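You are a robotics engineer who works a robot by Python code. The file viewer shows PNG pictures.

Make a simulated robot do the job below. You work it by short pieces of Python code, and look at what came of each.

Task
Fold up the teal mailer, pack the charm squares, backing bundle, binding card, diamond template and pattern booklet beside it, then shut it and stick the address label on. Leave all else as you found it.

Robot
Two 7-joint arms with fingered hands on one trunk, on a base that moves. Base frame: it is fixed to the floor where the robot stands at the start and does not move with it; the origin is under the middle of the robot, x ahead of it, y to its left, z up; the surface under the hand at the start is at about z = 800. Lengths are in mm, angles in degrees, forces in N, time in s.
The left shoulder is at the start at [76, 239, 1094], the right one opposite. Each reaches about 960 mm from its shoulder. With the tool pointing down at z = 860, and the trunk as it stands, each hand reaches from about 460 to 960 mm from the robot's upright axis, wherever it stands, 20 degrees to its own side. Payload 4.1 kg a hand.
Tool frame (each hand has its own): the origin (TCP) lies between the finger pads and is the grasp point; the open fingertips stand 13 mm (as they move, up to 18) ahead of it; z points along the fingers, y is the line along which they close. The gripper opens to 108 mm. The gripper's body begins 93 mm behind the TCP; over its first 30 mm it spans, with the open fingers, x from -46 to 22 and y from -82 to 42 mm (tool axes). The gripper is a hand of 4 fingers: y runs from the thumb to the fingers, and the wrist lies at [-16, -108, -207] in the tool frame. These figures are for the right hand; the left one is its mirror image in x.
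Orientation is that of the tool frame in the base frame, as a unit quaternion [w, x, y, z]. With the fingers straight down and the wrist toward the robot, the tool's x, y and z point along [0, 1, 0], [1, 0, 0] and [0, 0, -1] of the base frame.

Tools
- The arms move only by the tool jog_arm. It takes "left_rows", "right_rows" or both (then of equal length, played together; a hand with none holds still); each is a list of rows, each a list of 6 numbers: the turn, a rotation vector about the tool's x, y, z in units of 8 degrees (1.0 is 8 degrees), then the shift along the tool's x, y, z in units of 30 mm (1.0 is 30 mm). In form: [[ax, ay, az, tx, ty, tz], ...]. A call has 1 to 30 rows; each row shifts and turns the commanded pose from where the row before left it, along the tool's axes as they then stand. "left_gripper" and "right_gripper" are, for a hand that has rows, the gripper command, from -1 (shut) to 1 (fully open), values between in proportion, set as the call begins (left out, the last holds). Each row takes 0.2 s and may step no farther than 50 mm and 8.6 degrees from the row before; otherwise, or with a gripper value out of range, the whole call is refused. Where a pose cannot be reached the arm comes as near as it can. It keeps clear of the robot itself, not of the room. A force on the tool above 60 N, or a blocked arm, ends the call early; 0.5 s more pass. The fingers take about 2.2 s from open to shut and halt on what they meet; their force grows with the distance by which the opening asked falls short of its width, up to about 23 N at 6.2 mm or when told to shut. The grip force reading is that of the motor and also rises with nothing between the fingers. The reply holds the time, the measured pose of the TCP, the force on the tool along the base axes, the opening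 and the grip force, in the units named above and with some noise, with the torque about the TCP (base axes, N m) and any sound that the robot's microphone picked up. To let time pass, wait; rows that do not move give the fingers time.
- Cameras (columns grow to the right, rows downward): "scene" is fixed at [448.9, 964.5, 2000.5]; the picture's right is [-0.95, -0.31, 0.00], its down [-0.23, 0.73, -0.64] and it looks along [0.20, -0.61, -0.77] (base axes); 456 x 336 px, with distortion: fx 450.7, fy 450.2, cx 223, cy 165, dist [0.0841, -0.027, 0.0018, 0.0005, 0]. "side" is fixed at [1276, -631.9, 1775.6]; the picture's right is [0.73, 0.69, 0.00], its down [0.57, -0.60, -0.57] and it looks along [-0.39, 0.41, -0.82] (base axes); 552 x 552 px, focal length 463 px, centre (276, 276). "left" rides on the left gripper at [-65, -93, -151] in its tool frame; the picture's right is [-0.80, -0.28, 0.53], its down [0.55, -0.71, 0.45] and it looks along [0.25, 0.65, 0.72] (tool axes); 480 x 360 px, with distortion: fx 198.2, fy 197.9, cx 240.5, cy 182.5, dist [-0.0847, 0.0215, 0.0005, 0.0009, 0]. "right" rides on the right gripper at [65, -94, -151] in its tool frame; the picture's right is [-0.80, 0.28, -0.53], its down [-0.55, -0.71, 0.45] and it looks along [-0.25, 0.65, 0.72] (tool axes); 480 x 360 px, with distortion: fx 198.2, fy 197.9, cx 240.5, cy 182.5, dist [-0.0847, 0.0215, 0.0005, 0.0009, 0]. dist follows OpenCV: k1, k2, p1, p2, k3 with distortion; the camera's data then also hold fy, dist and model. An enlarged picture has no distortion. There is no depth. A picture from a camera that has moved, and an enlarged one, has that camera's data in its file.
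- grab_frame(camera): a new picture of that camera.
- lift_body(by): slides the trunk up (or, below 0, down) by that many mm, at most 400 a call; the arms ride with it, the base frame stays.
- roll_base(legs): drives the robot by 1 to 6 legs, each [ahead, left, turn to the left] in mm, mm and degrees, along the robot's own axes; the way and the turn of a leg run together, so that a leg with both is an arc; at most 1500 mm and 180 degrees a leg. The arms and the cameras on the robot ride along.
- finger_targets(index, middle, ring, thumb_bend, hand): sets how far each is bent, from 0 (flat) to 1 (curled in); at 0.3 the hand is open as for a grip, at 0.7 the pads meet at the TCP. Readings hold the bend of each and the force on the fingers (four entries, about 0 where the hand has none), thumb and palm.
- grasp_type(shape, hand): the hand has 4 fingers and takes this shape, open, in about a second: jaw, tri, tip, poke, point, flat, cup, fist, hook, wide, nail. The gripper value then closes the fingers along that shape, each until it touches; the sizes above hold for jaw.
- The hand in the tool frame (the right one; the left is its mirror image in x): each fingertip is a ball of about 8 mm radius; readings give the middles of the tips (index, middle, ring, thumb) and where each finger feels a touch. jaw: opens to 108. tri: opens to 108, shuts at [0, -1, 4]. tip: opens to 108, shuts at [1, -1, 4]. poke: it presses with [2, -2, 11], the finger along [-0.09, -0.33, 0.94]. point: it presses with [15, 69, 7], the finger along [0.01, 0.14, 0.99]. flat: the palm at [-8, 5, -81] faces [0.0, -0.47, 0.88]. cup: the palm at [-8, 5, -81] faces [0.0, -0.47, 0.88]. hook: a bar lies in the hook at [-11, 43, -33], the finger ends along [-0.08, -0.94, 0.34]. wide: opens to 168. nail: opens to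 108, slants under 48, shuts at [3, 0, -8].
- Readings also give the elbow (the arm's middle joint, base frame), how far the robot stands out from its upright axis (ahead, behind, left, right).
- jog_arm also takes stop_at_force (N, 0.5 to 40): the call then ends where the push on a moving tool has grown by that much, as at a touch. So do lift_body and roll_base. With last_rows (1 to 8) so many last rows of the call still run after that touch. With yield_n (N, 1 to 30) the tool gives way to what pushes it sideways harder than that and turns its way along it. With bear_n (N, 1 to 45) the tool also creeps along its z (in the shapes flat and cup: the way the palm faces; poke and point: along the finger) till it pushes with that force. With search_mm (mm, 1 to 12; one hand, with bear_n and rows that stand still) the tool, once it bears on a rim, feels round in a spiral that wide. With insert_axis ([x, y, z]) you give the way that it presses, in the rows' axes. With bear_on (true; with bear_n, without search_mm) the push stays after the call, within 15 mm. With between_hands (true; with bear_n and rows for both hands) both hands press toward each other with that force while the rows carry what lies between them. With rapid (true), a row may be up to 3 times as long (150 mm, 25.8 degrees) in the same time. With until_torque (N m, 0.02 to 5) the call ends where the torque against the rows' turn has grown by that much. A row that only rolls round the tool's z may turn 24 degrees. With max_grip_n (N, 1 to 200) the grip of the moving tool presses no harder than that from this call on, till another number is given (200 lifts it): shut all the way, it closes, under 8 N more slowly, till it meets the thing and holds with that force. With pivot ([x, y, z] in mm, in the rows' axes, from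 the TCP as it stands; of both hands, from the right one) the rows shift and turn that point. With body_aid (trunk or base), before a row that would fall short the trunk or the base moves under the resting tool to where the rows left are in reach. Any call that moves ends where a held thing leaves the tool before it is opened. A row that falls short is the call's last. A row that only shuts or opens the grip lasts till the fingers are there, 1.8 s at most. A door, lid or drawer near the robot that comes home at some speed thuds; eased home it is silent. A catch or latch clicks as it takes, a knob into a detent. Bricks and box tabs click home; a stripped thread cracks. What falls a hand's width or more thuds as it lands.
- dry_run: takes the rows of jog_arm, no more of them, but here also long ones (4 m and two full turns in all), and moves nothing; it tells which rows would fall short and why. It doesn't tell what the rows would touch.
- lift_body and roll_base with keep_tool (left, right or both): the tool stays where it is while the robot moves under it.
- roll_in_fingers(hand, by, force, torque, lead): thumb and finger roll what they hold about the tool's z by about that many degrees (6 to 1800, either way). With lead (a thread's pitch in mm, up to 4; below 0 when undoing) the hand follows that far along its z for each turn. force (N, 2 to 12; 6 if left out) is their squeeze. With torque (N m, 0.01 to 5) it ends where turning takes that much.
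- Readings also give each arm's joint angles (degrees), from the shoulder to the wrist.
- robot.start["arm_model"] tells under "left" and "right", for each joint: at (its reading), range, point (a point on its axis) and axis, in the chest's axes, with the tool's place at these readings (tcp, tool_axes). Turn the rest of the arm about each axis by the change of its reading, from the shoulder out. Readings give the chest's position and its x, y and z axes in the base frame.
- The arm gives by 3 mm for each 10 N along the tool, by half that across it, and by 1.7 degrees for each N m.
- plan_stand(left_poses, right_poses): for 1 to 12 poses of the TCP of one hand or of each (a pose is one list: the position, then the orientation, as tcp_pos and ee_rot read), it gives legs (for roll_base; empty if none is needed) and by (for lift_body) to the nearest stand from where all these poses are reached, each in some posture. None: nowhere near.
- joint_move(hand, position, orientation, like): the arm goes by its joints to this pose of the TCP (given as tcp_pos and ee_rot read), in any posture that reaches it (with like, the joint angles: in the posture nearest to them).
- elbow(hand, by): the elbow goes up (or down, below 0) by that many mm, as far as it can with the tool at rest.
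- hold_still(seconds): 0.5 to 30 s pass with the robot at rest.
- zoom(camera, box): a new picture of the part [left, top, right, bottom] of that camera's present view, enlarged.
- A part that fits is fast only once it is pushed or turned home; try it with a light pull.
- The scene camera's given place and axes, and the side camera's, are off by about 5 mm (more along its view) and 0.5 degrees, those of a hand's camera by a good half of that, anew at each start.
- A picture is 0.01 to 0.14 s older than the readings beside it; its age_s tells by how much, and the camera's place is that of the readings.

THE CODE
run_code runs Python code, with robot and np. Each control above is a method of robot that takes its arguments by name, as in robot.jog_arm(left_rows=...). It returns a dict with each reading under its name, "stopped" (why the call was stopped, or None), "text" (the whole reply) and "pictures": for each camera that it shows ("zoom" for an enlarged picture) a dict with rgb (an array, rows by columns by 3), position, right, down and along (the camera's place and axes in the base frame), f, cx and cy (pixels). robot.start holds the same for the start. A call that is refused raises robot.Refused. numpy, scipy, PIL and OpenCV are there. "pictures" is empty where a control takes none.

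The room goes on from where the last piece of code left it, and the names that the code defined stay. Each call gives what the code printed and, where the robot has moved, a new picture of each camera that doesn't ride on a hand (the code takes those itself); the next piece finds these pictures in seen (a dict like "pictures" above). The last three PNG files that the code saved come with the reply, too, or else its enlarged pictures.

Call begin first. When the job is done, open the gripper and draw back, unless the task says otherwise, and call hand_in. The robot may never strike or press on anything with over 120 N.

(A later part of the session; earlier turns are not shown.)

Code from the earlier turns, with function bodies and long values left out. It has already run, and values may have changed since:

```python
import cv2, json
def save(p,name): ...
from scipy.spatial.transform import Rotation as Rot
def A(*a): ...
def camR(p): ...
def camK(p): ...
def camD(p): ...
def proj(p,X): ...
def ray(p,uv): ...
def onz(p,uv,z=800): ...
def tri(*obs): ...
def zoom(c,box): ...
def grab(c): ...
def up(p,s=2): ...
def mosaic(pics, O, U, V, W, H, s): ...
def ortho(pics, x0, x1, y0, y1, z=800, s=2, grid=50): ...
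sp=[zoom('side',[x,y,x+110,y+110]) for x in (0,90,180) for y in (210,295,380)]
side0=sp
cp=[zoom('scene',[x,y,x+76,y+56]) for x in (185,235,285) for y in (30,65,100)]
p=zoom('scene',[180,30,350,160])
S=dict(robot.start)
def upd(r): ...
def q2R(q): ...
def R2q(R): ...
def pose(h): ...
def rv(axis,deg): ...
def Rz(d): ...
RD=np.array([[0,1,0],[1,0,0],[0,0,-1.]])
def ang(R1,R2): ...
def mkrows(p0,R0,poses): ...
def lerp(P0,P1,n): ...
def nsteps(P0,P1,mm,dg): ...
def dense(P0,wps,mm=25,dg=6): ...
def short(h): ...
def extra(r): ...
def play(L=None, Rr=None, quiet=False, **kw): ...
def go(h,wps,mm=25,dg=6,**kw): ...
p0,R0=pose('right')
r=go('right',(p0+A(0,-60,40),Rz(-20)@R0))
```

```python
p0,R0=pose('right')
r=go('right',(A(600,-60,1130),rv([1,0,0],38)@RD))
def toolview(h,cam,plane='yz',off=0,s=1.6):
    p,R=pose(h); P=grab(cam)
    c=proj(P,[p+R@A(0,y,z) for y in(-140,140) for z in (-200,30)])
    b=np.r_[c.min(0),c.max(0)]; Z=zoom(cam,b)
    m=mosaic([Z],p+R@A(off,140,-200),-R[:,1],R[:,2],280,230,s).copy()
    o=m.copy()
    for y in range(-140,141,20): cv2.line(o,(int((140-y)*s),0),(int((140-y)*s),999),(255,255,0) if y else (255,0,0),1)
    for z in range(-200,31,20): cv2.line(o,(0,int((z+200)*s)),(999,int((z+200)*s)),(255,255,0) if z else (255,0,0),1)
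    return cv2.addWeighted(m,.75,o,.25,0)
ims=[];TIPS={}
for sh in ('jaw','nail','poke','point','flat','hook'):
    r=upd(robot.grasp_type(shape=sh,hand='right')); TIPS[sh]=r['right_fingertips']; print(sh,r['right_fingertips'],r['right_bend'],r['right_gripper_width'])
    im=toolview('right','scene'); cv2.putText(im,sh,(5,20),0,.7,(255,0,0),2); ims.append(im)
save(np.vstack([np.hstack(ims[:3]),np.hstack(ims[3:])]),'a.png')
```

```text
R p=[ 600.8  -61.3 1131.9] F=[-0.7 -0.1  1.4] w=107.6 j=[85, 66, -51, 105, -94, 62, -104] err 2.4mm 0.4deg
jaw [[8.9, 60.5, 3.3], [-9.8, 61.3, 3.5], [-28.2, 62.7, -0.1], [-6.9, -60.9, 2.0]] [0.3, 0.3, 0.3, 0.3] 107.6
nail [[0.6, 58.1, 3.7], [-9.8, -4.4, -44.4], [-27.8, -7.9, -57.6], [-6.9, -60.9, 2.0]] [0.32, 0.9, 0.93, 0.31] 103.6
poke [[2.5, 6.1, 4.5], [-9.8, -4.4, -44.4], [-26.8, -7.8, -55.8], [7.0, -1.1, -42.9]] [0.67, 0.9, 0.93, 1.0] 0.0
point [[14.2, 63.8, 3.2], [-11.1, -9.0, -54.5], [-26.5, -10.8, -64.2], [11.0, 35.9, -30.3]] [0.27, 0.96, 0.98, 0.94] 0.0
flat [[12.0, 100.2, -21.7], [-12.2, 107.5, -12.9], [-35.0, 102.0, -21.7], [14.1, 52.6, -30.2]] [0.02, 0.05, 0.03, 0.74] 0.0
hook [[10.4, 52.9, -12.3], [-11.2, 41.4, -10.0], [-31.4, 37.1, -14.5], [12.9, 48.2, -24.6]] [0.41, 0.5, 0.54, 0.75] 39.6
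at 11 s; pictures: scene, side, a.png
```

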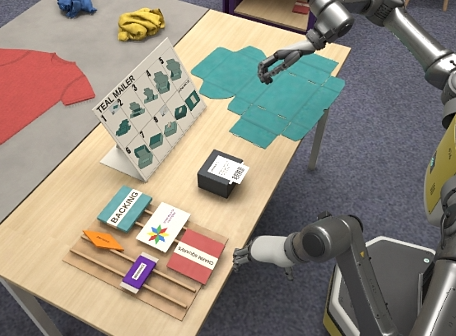

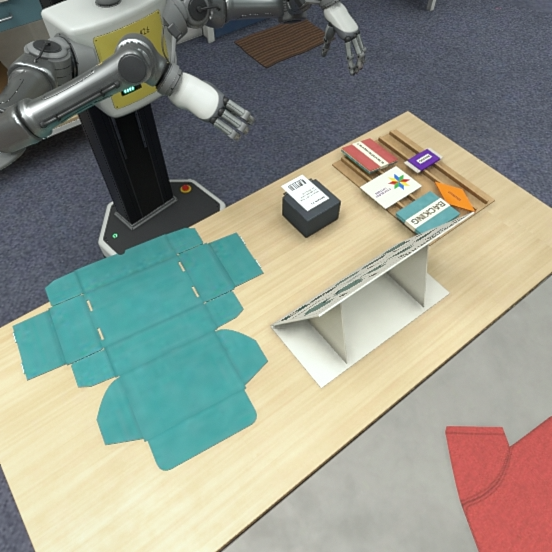

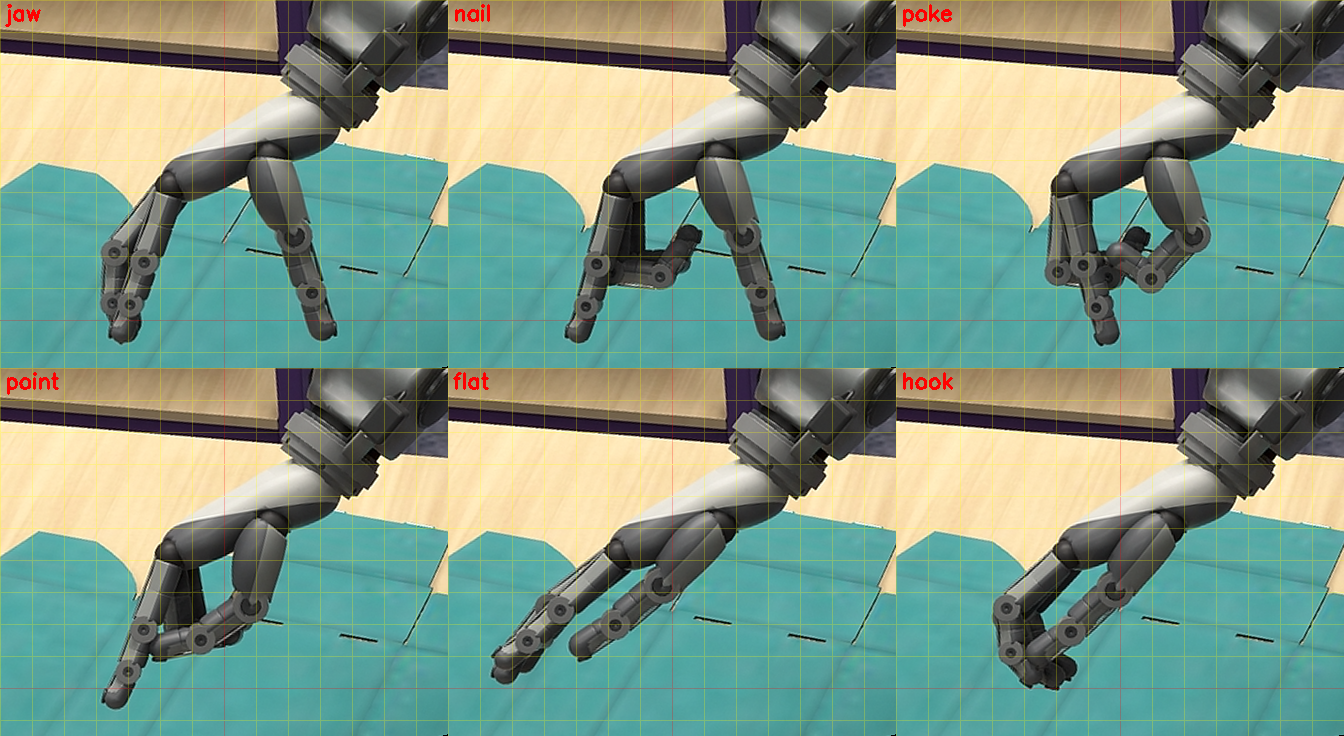

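```python
Z6=[0.]*6
def grip(h,g,n=3,**kw):
    r=upd(robot.jog_arm(**{h+'_rows':[Z6]*n,h+'_gripper':float(g)},**kw))
    ex=extra(r)
    if r['stopped'] or ex: print('  !!',r['stopped'],ex)
    return r
def shape(h,s): return upd(robot.grasp_type(shape=s,hand=h))
def tipview(h,cam,off=0,s=3.2):
    p,R=pose(h); P=grab(cam)
    c=proj(P,[p+R@A(0,y,z) for y in(-75,75) for z in (-100,30)])
    b=np.r_[c.min(0),c.max(0)]; Z=zoom(cam,b)
    m=mosaic([Z],p+R@A(off,70,-100),-R[:,1],R[:,2],140,125,s).copy()
    o=m.copy()
    for y in range(-60,71,20): cv2.line(o,(int((70-y)*s),0),(int((70-y)*s),999),(255,255,0) if y else (255,0,0),1)
    for z in range(-100,31,20): cv2.line(o,(0,int((z+100)*s)),(999,int((z+100)*s)),(255,255,0) if z else (255,0,0),1)
    return cv2.addWeighted(m,.75,o,.25,0)
ims=[]
for sh,gs in (('nail',(-0.1,-0.6,-1)),('jaw',(0,-0.6,-1))):
    shape('right',sh)
    for g in gs:
        r=grip('right',g,7); print(sh,g,r['right_fingertips'],r['right_bend'],r['right_gripper_width'])
        im=tipview('right','scene'); cv2.putText(im,sh+str(g),(5,20),0,.7,(255,0,0),2); ims.append(im)
save(np.vstack([np.hstack(ims[:3]),np.hstack(ims[3:])]),'a.png')
p,R=pose('right');c=proj(grab('side'),[p])[0]
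save(zoom('side',[c[0]-110,c[1]-90,c[0]+30,c[1]+30]),'b.png')
```

```text
nail -0.1 [[0.6, 32.3, -6.7], [-9.4, -4.0, -51.1], [-26.9, -7.8, -60.2], [-2.1, -31.8, -9.2]] [0.58, 0.93, 0.95, 0.3] 49.2
nail -0.6 [[2.6, 17.6, -7.1], [-9.4, -4.0, -51.1], [-26.9, -7.8, -60.2], [0.5, -19.2, -9.3]] [0.71, 0.93, 0.95, 0.29] 21.1
nail -1 [[3.8, 4.0, -8.1], [-8.3, -1.3, -63.0], [-26.6, -4.9, -70.6], [2.6, -5.5, -10.2]] [0.74, 1.0, 1.0, 0.25] 0.0
jaw 0 [[8.8, 35.0, 4.1], [-8.5, 34.9, 4.0], [-26.8, 35.2, -1.0], [-2.6, -34.7, 3.4]] [0.5, 0.5, 0.5, 0.5] 54.1
jaw -0.6 [[7.8, 17.8, 4.0], [-9.8, 17.9, 3.6], [-27.7, 18.7, 0.5], [-0.7, -18.8, 2.5]] [0.63, 0.62, 0.62, 0.62] 22.1
jaw -1 [[9.8, 4.5, 5.3], [-12.2, -2.2, 0.7], [-27.4, 3.7, 1.4], [2.3, -0.7, 0.7]] [0.7, 0.73, 0.71, 0.74] 0.0
at 28 s; pictures: scene, side, a.png, b.png
```

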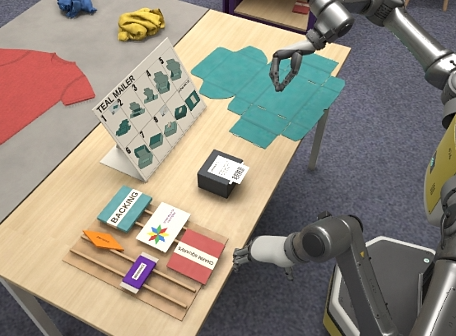

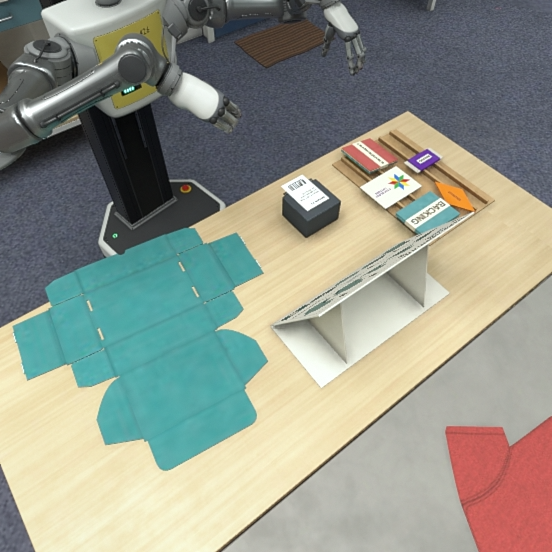

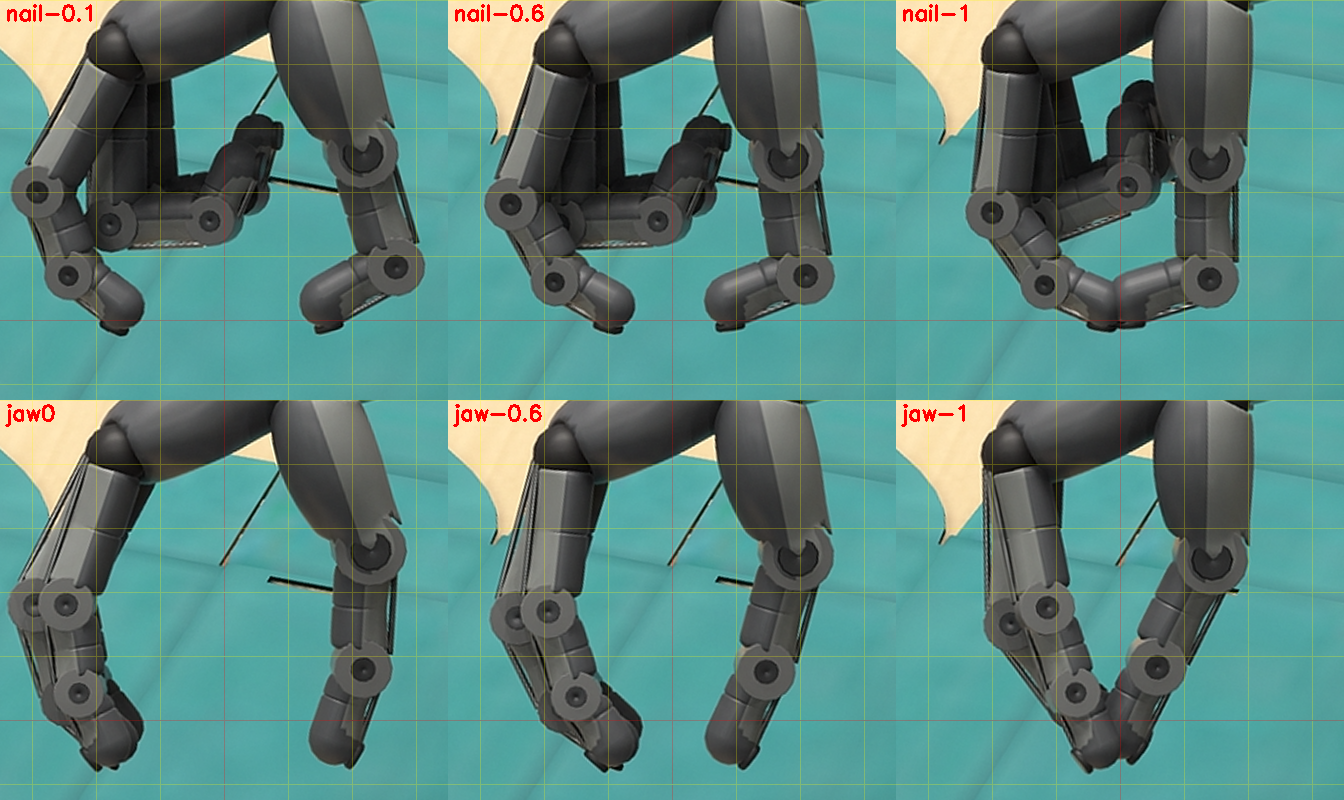

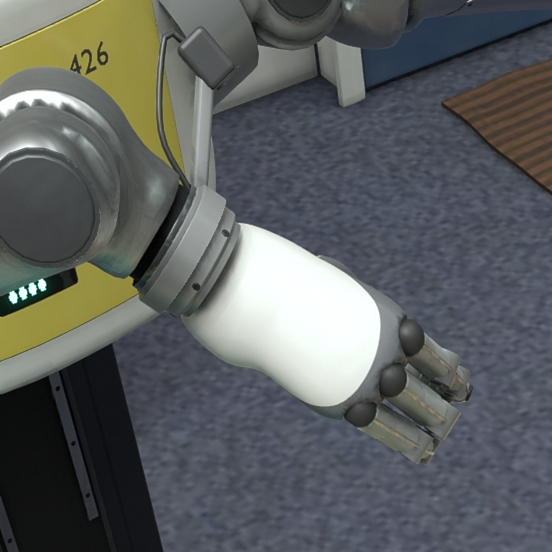

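```python
from scipy.optimize import least_squares
AM=robot.start['arm_model']
print(np.round(pose('right')[1],2))
def chest(): return A(S['chest position']),np.array(S['chest axes'],float).T
def rodr(a,t):
    K=np.array([[0,-a[2],a[1]],[a[2],0,-a[0]],[-a[1],a[0],0]]); return np.eye(3)+np.sin(t)*K+(1-np.cos(t))*K@K
MOD={h:dict(at=A(AM[h]['at']),pt=np.array(AM[h]['point']),ax=np.array([A(a)/np.linalg.norm(a) for a in AM[h]['axis']]),tcp=A(AM[h]['tcp']),R=np.array(AM[h]['tool_axes']).T,rng=np.array(AM[h]['range'])) for h in('left','right')}
def fk(h,q,ch=None):
    M=MOD[h]; cp_,cR=ch or chest(); R=cR.copy(); t=cp_.copy(); pts=[];axs=[]
    for i in range(7):
        pts.append(R@M['pt'][i]+t); axs.append(R@M['ax'][i])
        Ri=rodr(M['ax'][i],np.radians(q[i]-M['at'][i])); t=t+R@(M['pt'][i]-Ri@M['pt'][i]); R=R@Ri
    return R@M['tcp']+t,R@M['R'],np.array(pts),np.array(axs)
for h in('left','right'):
    p,R,pts,_=fk(h,S[h+'_joint angles']); print(p-pose(h)[0],ang(R,pose(h)[1]),pts[3],S[h+'_elbow'],R.T@(pts[5]-p))
def ik(h,P,q0,ch=None,it=80,center=0.03):
    M=MOD[h]; q=A(q0).copy(); lo,hi=M['rng'][:,0]+3,M['rng'][:,1]-3; mid=(lo+hi)/2; hw=(hi-lo)/2
    for k in range(it):
        p,R,pts,axs=fk(h,q,ch)
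        e=np.r_[(P[0]-p)/300,Rot.from_matrix(P[1]@R.T).as_rotvec()]
        J=np.vstack([np.cross(axs,p-pts).T/300,axs.T])
        Jp=J.T@np.linalg.inv(J@J.T+1e-3*np.eye(6))
        dq=Jp@e
        if k<it-12: dq+=(np.eye(7)-Jp@J)@(-center*10*((q-mid)/hw)**3)
        m=np.abs(dq).max(); 
        if m>.3: dq*=.3/m
        q=np.clip(q+np.degrees(dq),lo,hi)
    p,R,pts,axs=fk(h,q,ch)
    return q,np.linalg.norm(p-P[0])+5*ang(R,P[1]),pts
def chest_at(x,y,hd,z): return A(x,y,z),Rz(hd)
QN=[50,55,-20,100,0,0,0]
def iks(h,P,ch=None,n=8):
    rng=np.random.default_rng(0); out=[]; M=MOD[h]
    for k in range(n):
        q0=S[h+'_joint angles'] if k==0 else np.r_[QN[:4]+rng.uniform(-25,25,4),rng.uniform(-140,140),rng.uniform(-90,90),rng.uniform(-140,140)]
        q,e,pts=ik(h,P,q0,ch)
        if e<3 and not any(np.abs(q-o[0]).max()<25 for o in out):
            out.append((q,np.minimum(q-M['rng'][:,0],M['rng'][:,1]-q).min(),pts[3]))
    return out
def show(h,P,ch=None,n=8):
    o=iks(h,P,ch,n)
    if not o: print('   none')
    for q,m,el in o: print('  ',np.round(q).astype(int).tolist(),'margin %.0f'%m,'elbow',np.round(el))
def frame(y,z):
    z=A(z)/np.linalg.norm(z); y=A(y)-z*(A(y)@z); y/=np.linalg.norm(y); return np.c_[np.cross(y,z),y,z]
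for z in (1094,1250,1400):
    ch=chest_at(0,0,0,z); print('chest z',z)
    for nm,P in (('down',(A(620,-100,810),RD)),('from right',(A(620,-100,810),Rz(90)@RD)),('far down',(A(950,-50,810),RD)),('horiz',(A(430,-50,790),frame([0,0,1],[1,0,-.3]))),('side low',(A(620,-290,810),frame([0,1,1],[0,1,-1])))):
        print(' ',nm); show('right',P,ch)
```

```text
[[ 0.   1.   0. ]
 [ 0.8 -0.   0.6]
 [ 0.6  0.  -0.8]]
[-4.4 -2.6  4. ] 0.25157189043013933 [ 166.6  600.4 1008.2] [167.2, 603.0, 1006.7] [  16.2 -108.2 -206.9]
[-4.  -2.1  4.2] 0.42034452105914266 [ 363.4 -494.9 1189. ] [363.6, -492.6, 1188.8] [ -16.2 -108.3 -206.9]
chest z 1094
  down
   [90, 49, -94, 103, -125, 63, -93] margin 39 elbow [ 429. -402. 1166.]
  from right
   [74, 51, -85, 79, -54, 51, 115] margin 57 elbow [ 410. -443. 1083.]
  far down
   none
  horiz
   [-16, 17, -54, 132, 77, 47, -97] margin 12 elbow [ -28. -323.  730.]
   [1, 25, -65, 109, -102, -69, 102] margin 35 elbow [  85. -377.  736.]
  side low
   [45, 58, -65, 56, -11, 82, 65] margin 33 elbow [ 311. -517.  968.]
chest z 1250
  down
   [75, 40, -96, 94, -141, 57, -87] margin 23 elbow [ 440. -378. 1211.]
  from right
   [59, 41, -81, 66, -60, 47, 104] margin 64 elbow [ 399. -414. 1127.]
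  far down
   none
  horiz
   [-14, 13, -55, 101, 57, 59, -67] margin 36 elbow [ -15. -297.  879.]
   [4, 22, -71, 79, -107, -81, 126] margin 34 elbow [ 106. -353.  885.]
  side low
   [51, 35, -126, 17, 40, 101, 42] margin 14 elbow [ 360. -402. 1047.]
chest z 1400
  down
   [63, 29, -99, 74, -153, 47, -84] margin 11 elbow [ 423. -334. 1255.]
  from right
   [48, 25, -75, 38, -59, 49, 83] margin 36 elbow [ 373. -335. 1175.]
  far down
   none
  horiz
   [-5, 0, -55, 54, 48, 79, -41] margin 23 elbow [  54. -215. 1017.]
   [-11, -16, -18, 43, 5, 75, -22] margin 7 elbow [  35. -127. 1035.]
   [9, 5, -76, 30, -104, -95, 155] margin 17 elbow [ 136. -239. 1022.]
  side low
   none
at 28 s; pictures: none, as the robot has not moved
```

```python
shape('right','jaw')
r=upd(robot.lift_body(by=130)); print(r['stopped'])
r=upd(robot.roll_base(legs=[[0,-290,0],[65,0,-13]])); print(r['stopped'],extra(r))
print(S['robot x, y, heading'],S['chest position'],S['stands out'])
print(short('left'));print(short('right'))
```

```text
None
None []
[61.6, -292.0, -13.3] [65.0, -294.7, 1223.5] [682.0, 289.0, 686.0, 568.0]
L p=[ 658.5   19.6 1139.3] F=[ 0.9 -0.9  0.3] w=107.6 j=[17, 73, 14, 133, 72, -97, 41]
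R p=[ 632.2 -490.2 1262.4] F=[ 0.6 -0.6  0.9] w=104.1 j=[85, 66, -52, 105, -94, 62, -103]
at 35 s; pictures: scene, side
```

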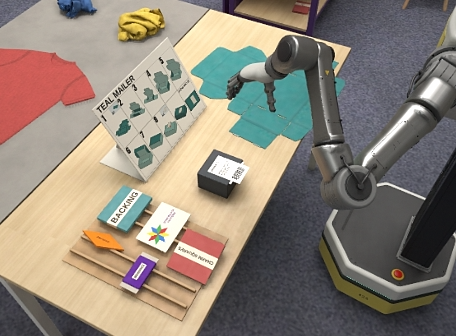

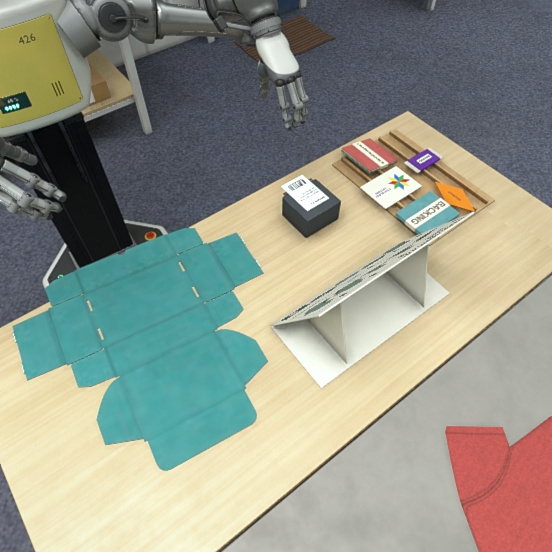

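```python
BX=dict(o=A(617.1,-418.3,800),hd=-17.2)
def B(a,b,z=0): return BX['o']+Rz(BX['hd'])@A(a,b,z)
def toB(p): return (A(p)-BX['o'])@Rz(BX['hd'])
def ori(yaw=0,pitch=0,roll=0): return Rz(BX['hd']+yaw)@RD@rv([0,1,0],roll)@rv([1,0,0],-pitch)
def dry(h,wps):
    if isinstance(wps,tuple): wps=[wps]
    r=robot.dry_run(**{h+'_rows':mkrows(*pose(h),wps)}); return r['text']
for h,sg in (('right',1),('left',-1)):
  for yaw,pitch in ((0,0),(45,0),(90,0),(0,40),(60,40),(90,40)):
    print(h,yaw,pitch); show(h,(B(0,-sg*80,30),ori(sg*yaw,pitch)),n=14)
print(dry('left',[(B(0,100,200),ori(-45)),(B(0,60,30),ori(-90))]))
```

```text
right 0 0
   [83, 39, -100, 107, -139, 69, -72] margin 25 elbow [ 424. -744. 1230.]
   [31, 26, -56, 115, 6, -95, 71] margin 20 elbow [ 266. -714.  932.]
right 45 0
   [77, 49, -96, 103, -129, 35, -129] margin 35 elbow [ 375. -807. 1218.]
   [21, 15, -12, 104, -147, 84, 165] margin 7 elbow [ 224. -665.  889.]
   [39, 42, -61, 118, 32, -63, 38] margin 26 elbow [ 270. -806. 1012.]
right 90 0
   [74, 49, -103, 87, -51, 28, 116] margin 44 elbow [ 369. -810. 1195.]
   [105, 29, -140, 89, -144, -22, -119] margin 7 elbow [ 451. -658. 1342.]
   [47, 44, -59, 108, 77, -57, -24] margin 36 elbow [ 305. -813. 1057.]
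right 0 40
   [99, 0, -141, 109, -153, 100, -11] margin 6 elbow [ 478. -493. 1237.]
   [15, 26, -47, 123, 142, 73, -116] margin 21 elbow [ 164. -707.  887.]
   [4, 13, -47, 105, -58, -58, 73] margin 36 elbow [ 107. -619.  848.]
right 60 40
   [41, 56, -68, 99, -144, -8, -154] margin 18 elbow [ 236. -864. 1072.]
   [17, 45, -50, 113, 42, -11, -1] margin 31 elbow [ 146. -813.  957.]
   [20, 46, -56, 101, -23, 5, 65] margin 43 elbow [ 159. -820.  968.]
   [53, 58, -89, 116, 121, 22, -56] margin 28 elbow [ 272. -867. 1123.]
right 90 40
   [37, 47, -67, 80, -21, 43, 66] margin 64 elbow [ 248. -826. 1020.]
   [74, 48, -110, 78, -148, -47, -138] margin 16 elbow [ 370. -808. 1186.]
   [21, 29, -19, 96, 103, -65, -67] margin 48 elbow [ 203. -744.  919.]
left 0 0
   [36, 34, -61, 117, 13, -86, 71] margin 27 elbow [462.  29. 974.]
   [78, 44, -94, 107, -141, 64, -86] margin 23 elbow [ 579.  -12. 1211.]
left 45 0
   [42, 46, -62, 116, 41, -56, 28] margin 28 elbow [ 486.   82. 1036.]
   [87, 48, -112, 98, -119, 18, -137] margin 35 elbow [ 577.   -2. 1269.]
   [25, 24, -18, 99, -135, 78, 162] margin 10 elbow [410.   6. 921.]
left 90 0
   [49, 44, -57, 103, 86, -61, -37] margin 41 elbow [ 517.   54. 1065.]
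   [64, 48, -85, 81, -61, 44, 111] margin 61 elbow [ 553.   41. 1144.]
   [105, 28, -142, 84, -149, -30, -120] margin 5 elbow [ 572. -149. 1337.]
left 0 40
   [4, 19, -45, 107, -51, -48, 70] margin 37 elbow [256.   9. 857.]
   [24, 37, -54, 123, 150, 70, -107] margin 14 elbow [398.  75. 941.]
left 60 40
   [14, 36, -27, 110, 86, -36, -47] margin 34 elbow [347.  96. 922.]
   [32, 54, -69, 103, 22, 10, 28] margin 41 elbow [ 435.  143. 1030.]
   [56, 57, -88, 91, -142, -23, -149] margin 22 elbow [ 516.  111. 1134.]
   [24, 48, -56, 93, -25, 18, 69] margin 51 elbow [405. 130. 985.]
left 90 40
   [27, 28, -18, 86, 108, -75, -74] margin 40 elbow [421.  27. 936.]
   [41, 44, -67, 69, -24, 58, 66] margin 57 elbow [ 482.   72. 1023.]
   [76, 43, -115, 68, -151, -59, -134] margin 13 elbow [ 575.   -5. 1189.]
every row is in reach
left fingertips at the last pose, as now bent (base frame): [[606.0, -416.0, 826.0], [624.0, -423.0, 826.0], [641.0, -428.0, 830.0], [658.0, -305.0, 828.0]]
at 35 s; pictures: scene, side
```

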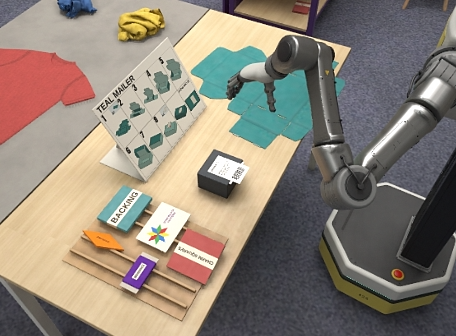

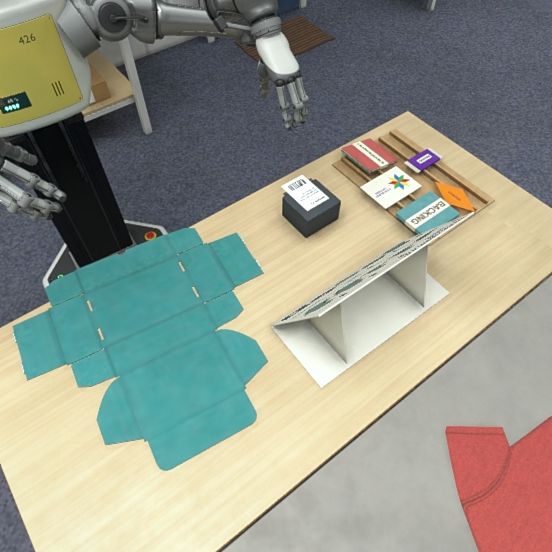

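```python
def jm(h,P,like=None):
    kw={} if like is None else dict(like=[float(x) for x in like])
    r=upd(robot.joint_move(hand=h,position=[float(x) for x in P[0]],orientation=R2q(P[1]),**kw))
    ex=extra(r)
    if r['stopped'] or ex: print('  !!',r['stopped'],ex)
    print(short(h)); return r
jm('right',(B(0,-260,300),ori(45)),[40,50,-60,118,35,-70,40])
go('right',(B(-20,-200,200),ori(30,-10)))
go('left',[(B(0,260,300),ori(-30)),(B(-20,200,200),ori(-30,-10))])
def orthoB(pics,a0,a1,b0,b1,z=0,s=2,grid=50):
    m=mosaic(pics,B(a1,b1,z),Rz(BX['hd'])@A(0,-1,0),Rz(BX['hd'])@A(-1,0,0),b1-b0,a1-a0,s).copy()
    if grid:
        o=m.copy()
        for x in range(int(np.ceil(a0/grid))*grid,int(a1)+1,grid):
            r=int(round((a1-x)*s)); cv2.line(o,(0,r),(m.shape[1],r),(255,255,0),1)
        for y in range(int(np.ceil(b0/grid))*grid,int(b1)+1,grid):
            c=int(round((b1-y)*s)); cv2.line(o,(c,0),(c,m.shape[0]),(255,255,0),1)
        m=cv2.addWeighted(m,.75,o,.25,0)
        for x in range(int(np.ceil(a0/grid))*grid,int(a1)+1,grid):
            cv2.putText(m,str(x),(2,int((a1-x)*s)-2),0,.4,(255,0,0),1)
        for y in range(int(np.ceil(b0/grid))*grid,int(b1)+1,grid):
            cv2.putText(m,str(y),(int((b1-y)*s)+2,12),0,.4,(255,0,0),1)
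    return m
pl,pr=grab('left'),grab('right')
save(np.hstack([pl['rgb'],pr['rgb']]),'a.png')
save(orthoB(side0,-200,430,-320,320,z=2,s=2),'b.png')
```

```text
R p=[ 540.2 -666.8 1099.2] F=[0.8 0.4 0. ] w=104.1 j=[51, 81, -37, 133, 82, -64, 25]
R p=[ 539.4 -603.5 1000.5] F=[ 1.4 -0.4 -0.2] w=104.1 j=[52, 65, -51, 135, 61, -80, 52] err 0.7mm 0.4deg
L p=[ 656.  -223.1  998.2] F=[-0.4 -0.4  0.4] w=107.6 j=[40, 51, -30, 128, 61, -93, 30] err 2.8mm 0.3deg
at 44 s; pictures: scene, side, a.png, b.png
```

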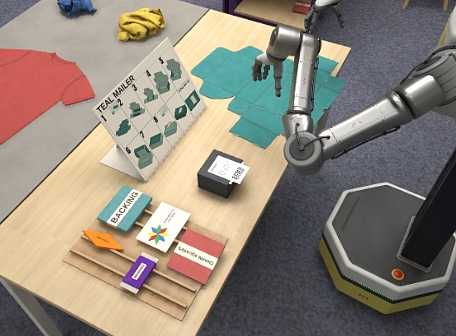

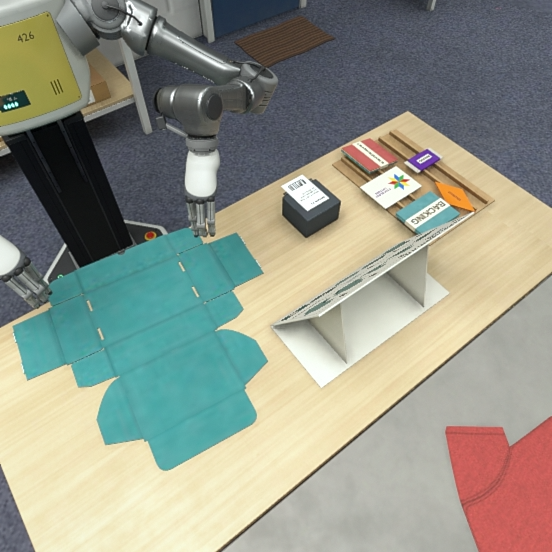

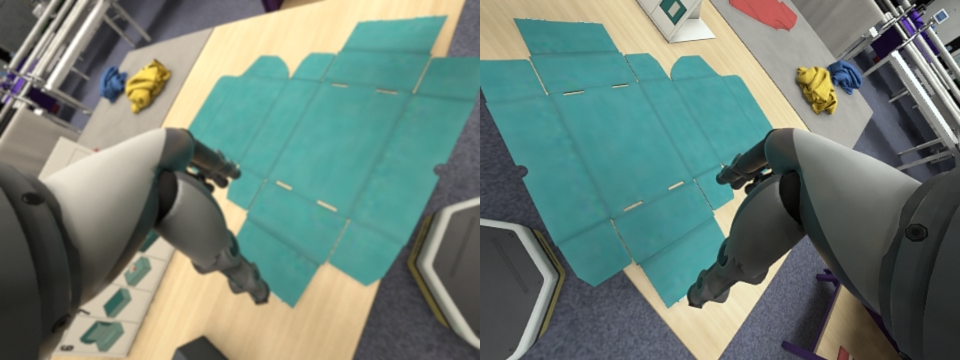

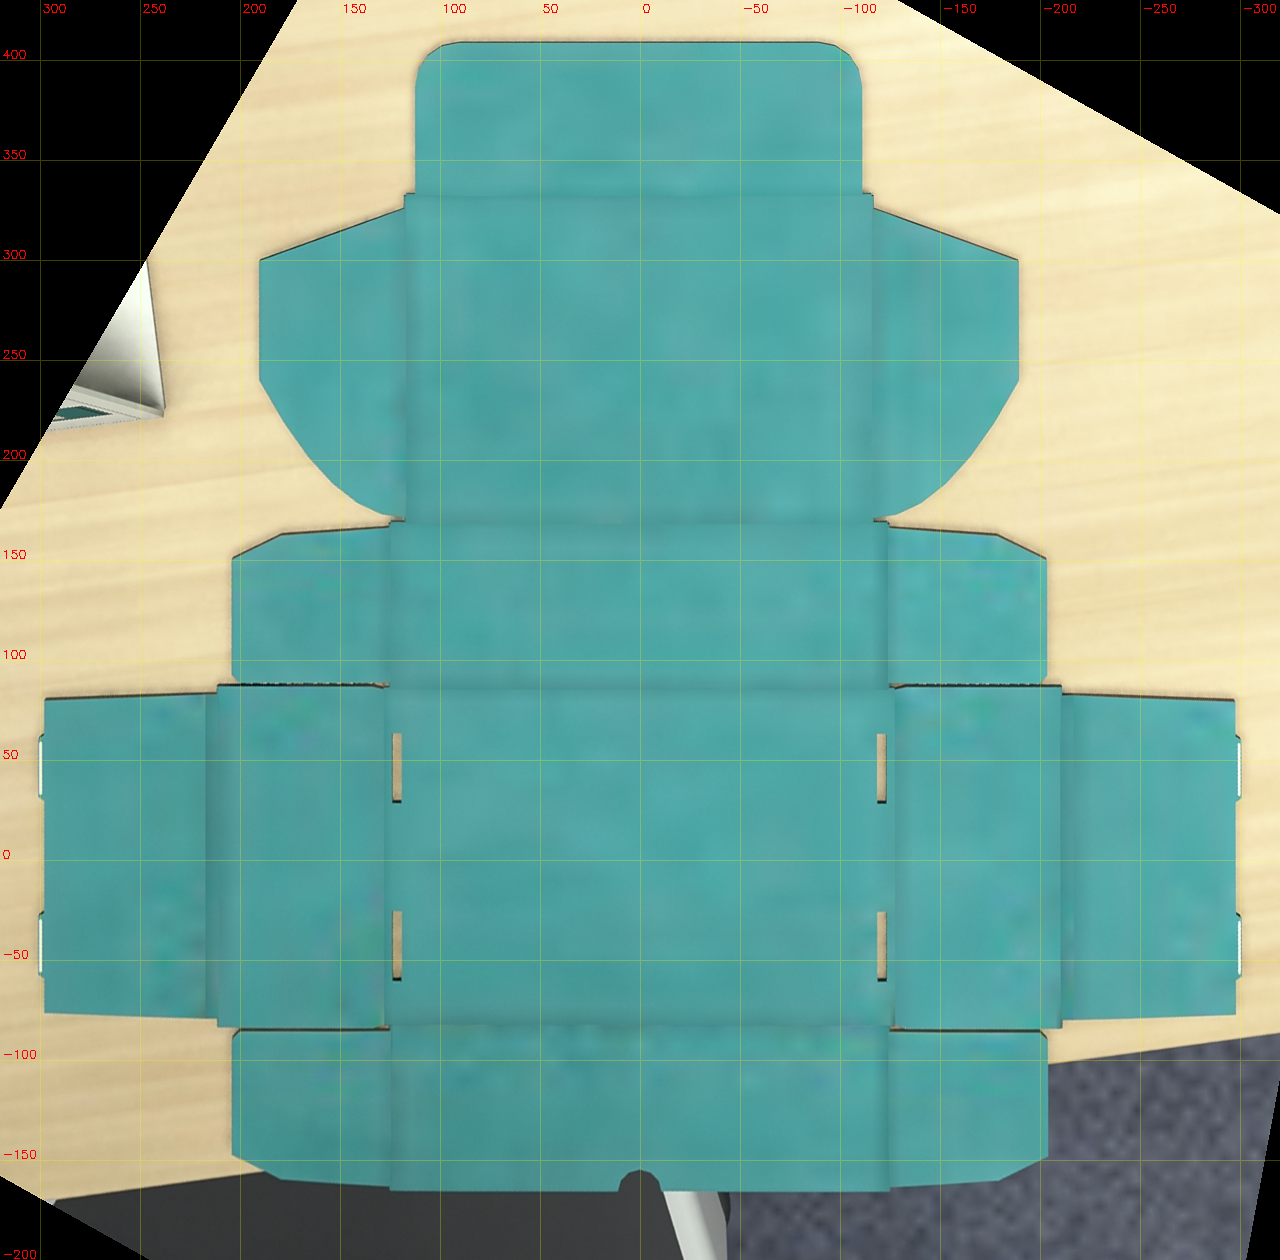

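```python
BX['o']=B(1.5,0,0)
ANG=dict(front=0,back=0,lid=0,tuck=0,dl=0,dr=0,efl=0,efr=0,ebl=0,ebr=0,sl=0,sr=0,il=0,ir=0)
def hinge(pt,ax,deg):
    R=rv(ax,deg); T=np.eye(4); T[:3,:3]=R; T[:3,3]=A(pt)-R@A(pt); return T
TZ=1.2
def xf(an=None):
    an={**ANG,**(an or {})}; T={'floor':np.eye(4)}
    T['front']=hinge([-84.5,0,TZ],[0,1,0],an['front']); T['back']=hinge([84.5,0,TZ],[0,-1,0],an['back'])
    T['lid']=T['back']@hinge([167.5,0,TZ],[0,-1,0],an['lid']); T['tuck']=T['lid']@hinge([331.5,0,TZ],[0,-1,0],an['tuck'])
    for s,g in(('l',1),('r',-1)):
        T['d'+s]=T['lid']@hinge([0,g*117,TZ],[g,0,0],an['d'+s])
        T['ef'+s]=T['front']@hinge([0,g*125,TZ],[g,0,0],an['ef'+s]); T['eb'+s]=T['back']@hinge([0,g*125,TZ],[g,0,0],an['eb'+s])
        T['s'+s]=hinge([0,g*127.5,TZ],[g,0,0],an['s'+s])
        T['i'+s]=T['s'+s]@hinge([0,g*211,TZ],[g,0,0],an['i'+s]/2)@hinge([0,g*217,TZ],[g,0,0],an['i'+s]/2)
    return T
POLY={'floor':[(-84.5,127.5),(84.5,127.5),(84.5,-127.5),(-84.5,-127.5)],'front':[(-84.5,125),(-167,125),(-167,11),(-157,0),(-167,-11),(-167,-125),(-84.5,-125)],
'back':[(84.5,125),(167.5,125),(167.5,-125),(84.5,-125)],'lid':[(167.5,117),(331.5,117),(331.5,-117),(167.5,-117)],
'tuck':[(331.5,111.5),(387,111.5),(401,105),(407,91),(407,-91),(401,-105),(387,-111.5),(331.5,-111.5)]}
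for s,g in(('l',1),('r',-1)):
    POLY['d'+s]=[(a,g*b) for a,b in[(170,117),(172,128),(177,141),(187,154),(201,167),(218,179),(238,190),(298,190),(324,117)]]
    POLY['ef'+s]=[(-a,g*b) for a,b in[(86,125),(86,200),(90,204),(149,204),(161,179),(165,125)]]
    POLY['eb'+s]=[(a,g*b) for a,b in[(86,125),(86,200),(90,204),(149,204),(161,179),(165,125)]]
    POLY['s'+s]=[(a,g*b) for a,b in[(85,127.5),(85,211),(-85,211),(-85,127.5)]]
    POLY['i'+s]=[(a,g*b) for a,b in[(81,217),(78.5,297.5),(-78.5,297.5),(-81,217)]]
def PP(k,a,b,n=0,an=None):  # point of panel k (flat coords, n = normal offset toward the inside) in box coords
    return (xf(an)[k]@A(a,b,TZ+n,1))[:3]
def polys(an=None):
    T=xf(an); out={}
    for k,P in POLY.items():
        X=np.array([(a,b,TZ,1) for a,b in P])@T[k].T; out[k]=BX['o']+X[:,:3]@Rz(BX['hd']).T
    for g in(1,-1):
        for f in(1,-1): out['slot%d%d'%(g,f)]=np.array([B(f*a,g*b,2) for a,b in[(27,119.3),(62,119.3),(62,123.7),(27,123.7)]])
    return out
def overlay(p,an=None,s=2,col=(255,0,0),only=None):
    im=up(p,s).copy() if s!=1 else p['rgb'].copy()
    for k,X in polys(an).items():
        if only and not any(k.startswith(o) for o in only): continue
        X=np.vstack([np.linspace(X[i],X[(i+1)%len(X)],8) for i in range(len(X))])
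        uv=proj(p,X); ok=uv[:,0]>-5000; uv=((uv+.5)*s-.5)
        for i in range(len(uv)-1):
            if ok[i] and ok[i+1]: cv2.line(im,tuple(np.round(uv[i]*8).astype(int).tolist()),tuple(np.round(uv[i+1]*8).astype(int).tolist()),col,1,cv2.LINE_AA,3)
    return im
zl=zoom('left',[190,10,470,310]); zr=zoom('right',[0,10,280,310])
save(overlay(zl),'a.png'); save(overlay(zr),'b.png')
```

```text
at 44 s; pictures: a.png, b.png
```

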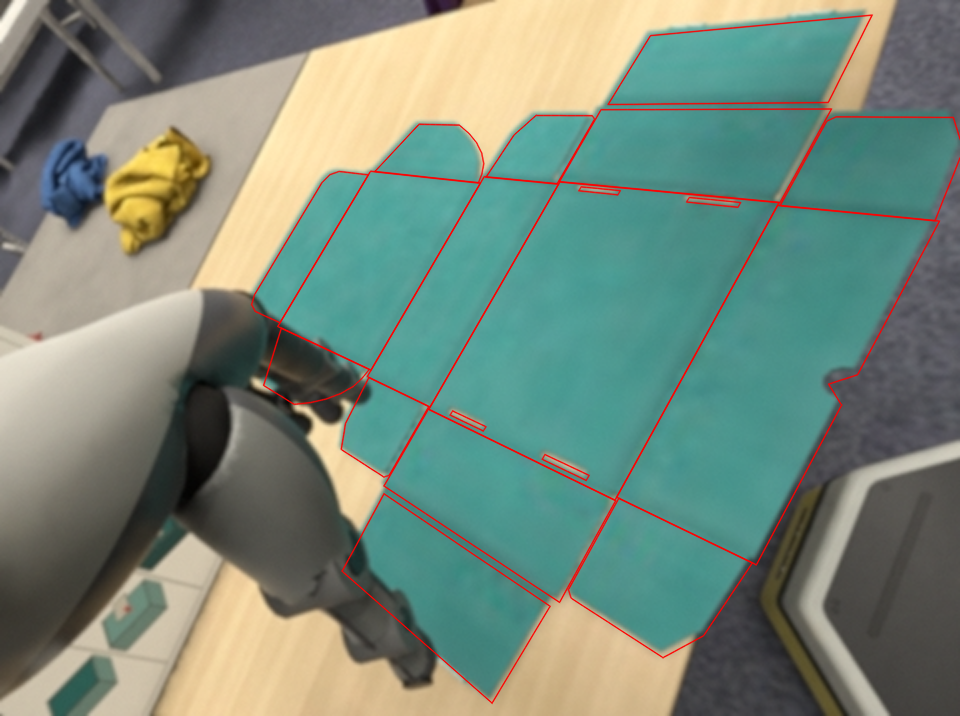

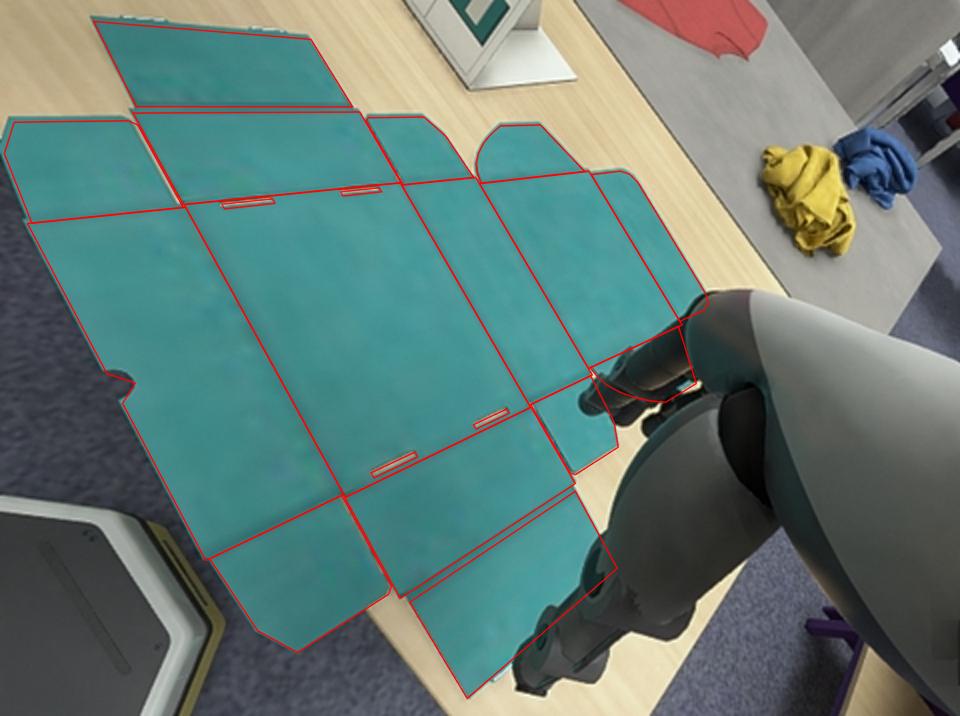

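```python
def at(tip,pt,R): return (A(pt)-R@A(tip),R)
def tips(h,box=True):
    p,R=pose(h); X=np.array(S[h+'_fingertips'])@R.T+p
    return toB(X) if box else X
def hold(t=0.5): 
    r=upd(robot.hold_still(seconds=t)); return r
go('left',[(B(0,60,120),ori(-80)),(B(10,10,28),ori(-85))])
r=go('left',(B(10,10,5),ori(-85)),mm=3,stop_at_force=5)
hold(); print(short('left'),S['left_finger forces']); print(tips('left'))
shape('right','flat'); print(S['right_fingertips'])
FT=A(-12,107.5,-13)
def fw(th,r=64,b=-70,n=9):
    t=np.radians(th); return B(-84.5-r*np.cos(t)-n*np.sin(t),b,1+r*np.sin(t)-n*np.cos(t))
Rf=ori(50,42)
wps=[at(FT,B(-200,-150,120),ori(50,25)),at(FT,B(-210,-110,-15),Rf),at(FT,B(-150,-70,-15),Rf),at(FT,fw(45),Rf),at(FT,fw(90),ori(50,25)),at(FT,fw(120),ori(50,20))]
print(dry('right',wps))
for P in wps[:3]: show('right',P)
```

```text
L p=[ 629.8 -414.   829.7] F=[-0.4 -0.5 -0.5] w=107.6 j=[42, 29, -47, 101, 70, -71, -29] err 2.8mm 0.2deg
  !! stopped in row 9 (left hand): the force on the tool changed by as much as was asked; the commanded pose now lies on the row's line, as far along as the tool got []
L p=[ 633.1 -410.8  815.1] F=[-0.3 -0.2  0.6] w=107.7 j=[41, 29, -47, 100, 69, -70, -31] err 10.4mm 0.8deg
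L p=[ 632.5 -410.8  815.4] F=[ 0.  -0.2  0.4] w=107.6 j=[41, 29, -47, 100, 69, -70, -30] [0.1, 1.0, 0.0, 0.0, 0.0, 0.1]
[[  7.9 -49.8  11.3]
 [ 26.5 -49.   11.5]
 [ 44.1 -47.5  15.5]
 [ 12.4  73.2  14.1]]
[[11.4, 99.6, -21.2], [-11.1, 110.2, -15.9], [-35.1, 101.3, -21.3], [12.7, 48.9, -25.4]]
every row is in reach
right fingertips at the last pose, as now bent (base frame): [[520.0, -451.0, 865.0], [542.0, -465.0, 864.0], [546.0, -491.0, 867.0], [478.0, -477.0, 852.0]]
   [-18, 76, -51, 139, -53, -17, 85] margin 5 elbow [ -63. -887. 1113.]
   [-38, 26, 5, 136, -106, 52, 126] margin 8 elbow [-174. -644.  946.]
   [-31, 35, -39, 108, -18, 18, 22] margin 35 elbow [-145. -688.  942.]
   [-23, 47, -50, 121, 51, 12, -39] margin 23 elbow [-106. -767.  968.]
   [-22, 31, -41, 105, -22, 13, 29] margin 39 elbow [ -89. -684.  906.]
   [0, 52, -64, 121, 99, 21, -74] margin 23 elbow [  22. -823.  966.]
at 51 s; pictures: scene, side
```

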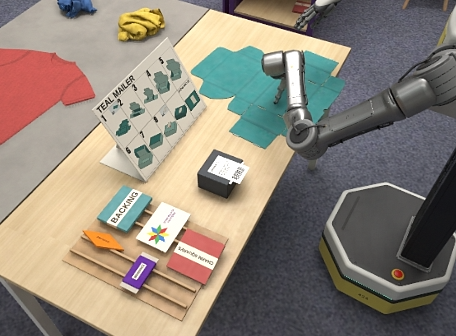

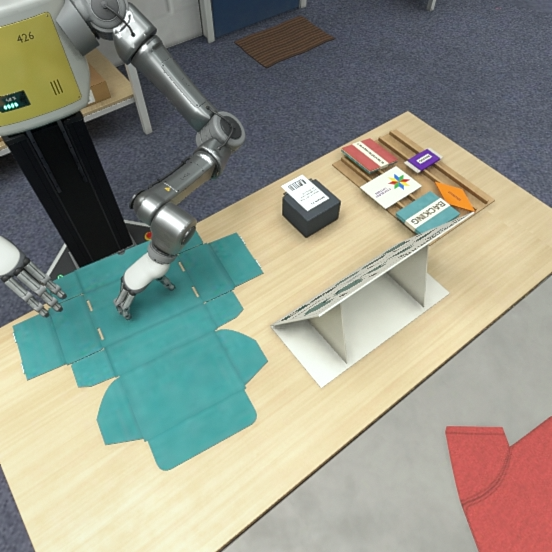

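```python
p,R=pose('right')
print(robot.dry_run(right_rows=[[0,0,4,3,0,0]])['text'])
t0=A(S['right_fingertips'][0]); Rr=rv([0,0,1],32)
print('before',p+R@A(90,0,0)+R@Rr@t0,'after',p+R@Rr@A(90,0,0)+R@Rr@t0)
def bear(h,n,rows=3,on=True,**kw):
    r=upd(robot.jog_arm(**{h+'_rows':[Z6]*rows},bear_n=n,bear_on=on,**kw))
    if r['stopped'] or extra(r): print('  !!',r['stopped'],extra(r))
    print(short(h),S[h+'_finger forces']); return r
bear('left',8,5)
FT=A(-11,110,-16)
go('right',[at(FT,B(-200,-150,120),ori(50,25)),at(FT,B(-210,-110,-15),Rf)])
go('right',at(FT,B(-150,-70,-15),Rf),mm=12)
print(tips('right'))
for th in (10,20,30,45):
    go('right',at(FT,fw(th),Rf),mm=6,quiet=True); hold(); print(th,short('right'),S['right_finger forces'],S['left_contact_force'])
def look(cam,pts,an=None,pad=10,s=1,ov=True,only=None):
    P=CAM[cam] if cam in CAM else grab(cam); c=proj(P,pts); h,w=P['rgb'].shape[:2]
    b=np.r_[np.maximum(c.min(0)-pad,0),np.minimum(c.max(0)+pad,[w,h])]
    Z=zoom(cam,b); LAST[cam]=Z
    return overlay(Z,an,s,only=only) if ov else (up(Z,s) if s!=1 else Z['rgb'])
CAM={c:robot.start['pictures'][c] for c in('scene','side')}; LAST={}
def vol(a0,a1,b0,b1,z0,z1): return [B(a,b,z) for a in(a0,a1) for b in(b0,b1) for z in(z0,z1)]
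def hcat(*ims):
    H=max(i.shape[0] for i in ims); return np.hstack([np.pad(i,((0,H-i.shape[0]),(0,4),(0,0))) for i in ims])
save(hcat(look('side',vol(-170,100,-220,220,0,90),dict(front=45)),look('scene',vol(-170,100,-220,220,0,90),dict(front=45))),'a.png')
```

```text
every row is in reach
right fingertips at the last pose, as now bent (base frame): [[619.0, -536.0, 1005.0], [620.0, -561.0, 1001.0], [605.0, -580.0, 1010.0], [572.0, -518.0, 1017.0]]
before [ 617.5 -537.9 1005.9] after [ 666.3 -540.6  997.5]
L p=[ 632.5 -410.8  814.9] F=[-0.3  1.8  7.1] w=107.1 j=[41, 29, -47, 100, 69, -69, -31] [0.1, 7.2, 0.0, 0.0, 0.0, 0.1]
R p=[ 319.9 -491.3  699.4] F=[ 0.3 -0.6  0. ] w=103.6 j=[30, 54, -116, 99, -97, -63, 142] err 0.4mm 0.2deg
R p=[ 388.5 -470.2  699.8] F=[-0.1  0.6 -0.8] w=103.6 j=[35, 50, -113, 97, -92, -58, 143] err 0.6mm 0.2deg
[[-175.6  -64.   -11.2]
 [-151.3  -70.3   -8.2]
 [-138.2  -93.3  -10.6]
 [-202.7  -93.1  -41.5]]
10 R p=[ 391.1 -469.7  715.3] F=[-1.2  0.2 -3.4] w=103.6 j=[36, 52, -112, 100, -90, -56, 141] [0.1, 2.5, 0.2, 0.0, 0.0, 0.0] [0.7, 1.0, 8.4]
20 R p=[ 391.6 -472.6  728.4] F=[ 0.2 -0.1 -3.7] w=103.6 j=[37, 53, -113, 103, -89, -57, 140] [0.0, 3.4, 0.0, 0.1, 0.0, 0.0] [0.9, 1.2, 9.5]
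30 R p=[ 394.9 -471.1  740.4] F=[-0.7 -1.4 -3.6] w=103.6 j=[37, 54, -112, 105, -88, -56, 138] [0.1, 3.2, 0.0, 0.0, 0.1, 0.0] [2.5, 0.5, 8.8]
45 R p=[ 400.8 -473.2  754. ] F=[-2.6  1.2 -4. ] w=103.6 j=[38, 55, -112, 107, -88, -55, 138] [0.0, 2.5, 2.8, 0.1, 0.0, 0.1] [3.4, 0.2, 12.1]
at 66 s; pictures: scene, side, a.png
```

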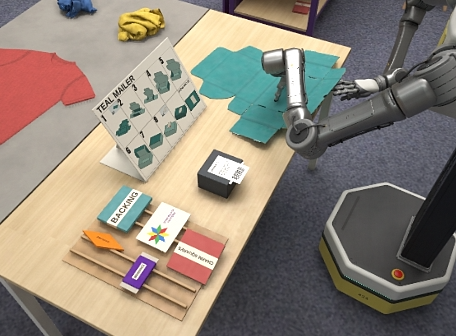

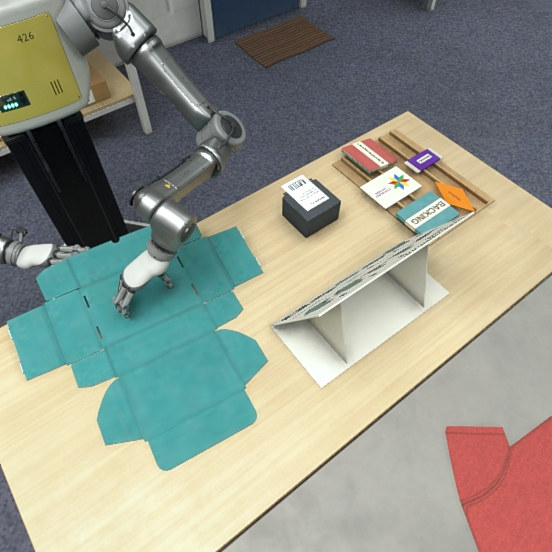

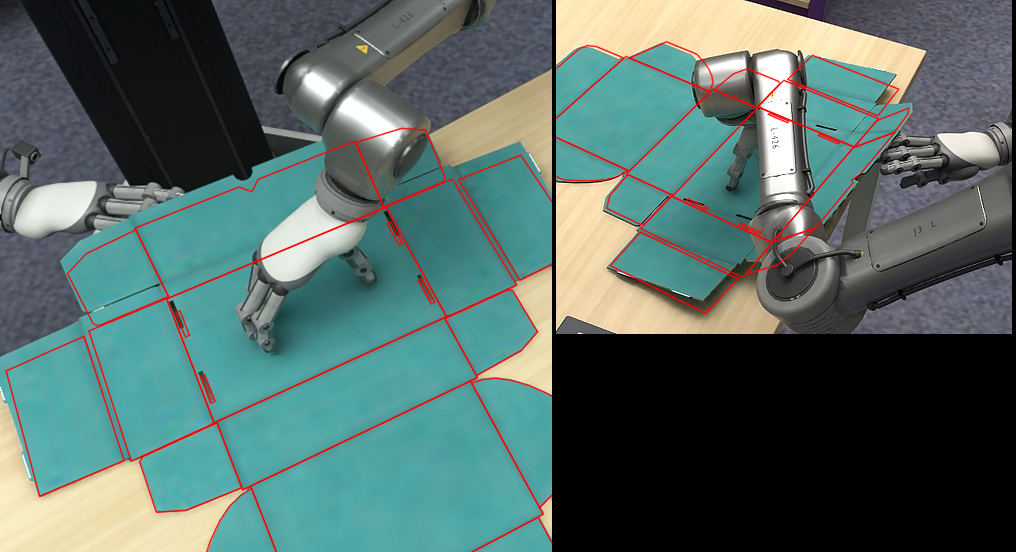

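```python
go('right',[at(FT,fw(20),Rf),at(FT,B(-150,-70,-15),Rf)],mm=6)
hold(); print(short('left'),S['left_finger forces'],tips('left'))
save(hcat(look('side',vol(-170,100,-220,220,0,90)),look('scene',vol(-170,100,-220,220,0,90))),'a.png')
save(overlay(grab('right')),'b.png')
```

```text
R p=[ 389.2 -471.   700.5] F=[ 0.9 -0.5 -0.9] w=103.6 j=[35, 50, -113, 97, -91, -58, 143] err 1.2mm 0.4deg
L p=[ 633.2 -410.7  814.2] F=[0.5 1.7 8.2] w=103.8 j=[41, 29, -47, 99, 69, -69, -31] [0.1, 8.3, 0.0, 0.1, 0.1, 0.1] [[  9.4 -49.4  11.7]
 [ 25.9 -48.1  11.3]
 [ 44.8 -47.1  15.4]
 [ 13.6  73.8  11.4]]
at 71 s; pictures: scene, side, a.png, b.png
```

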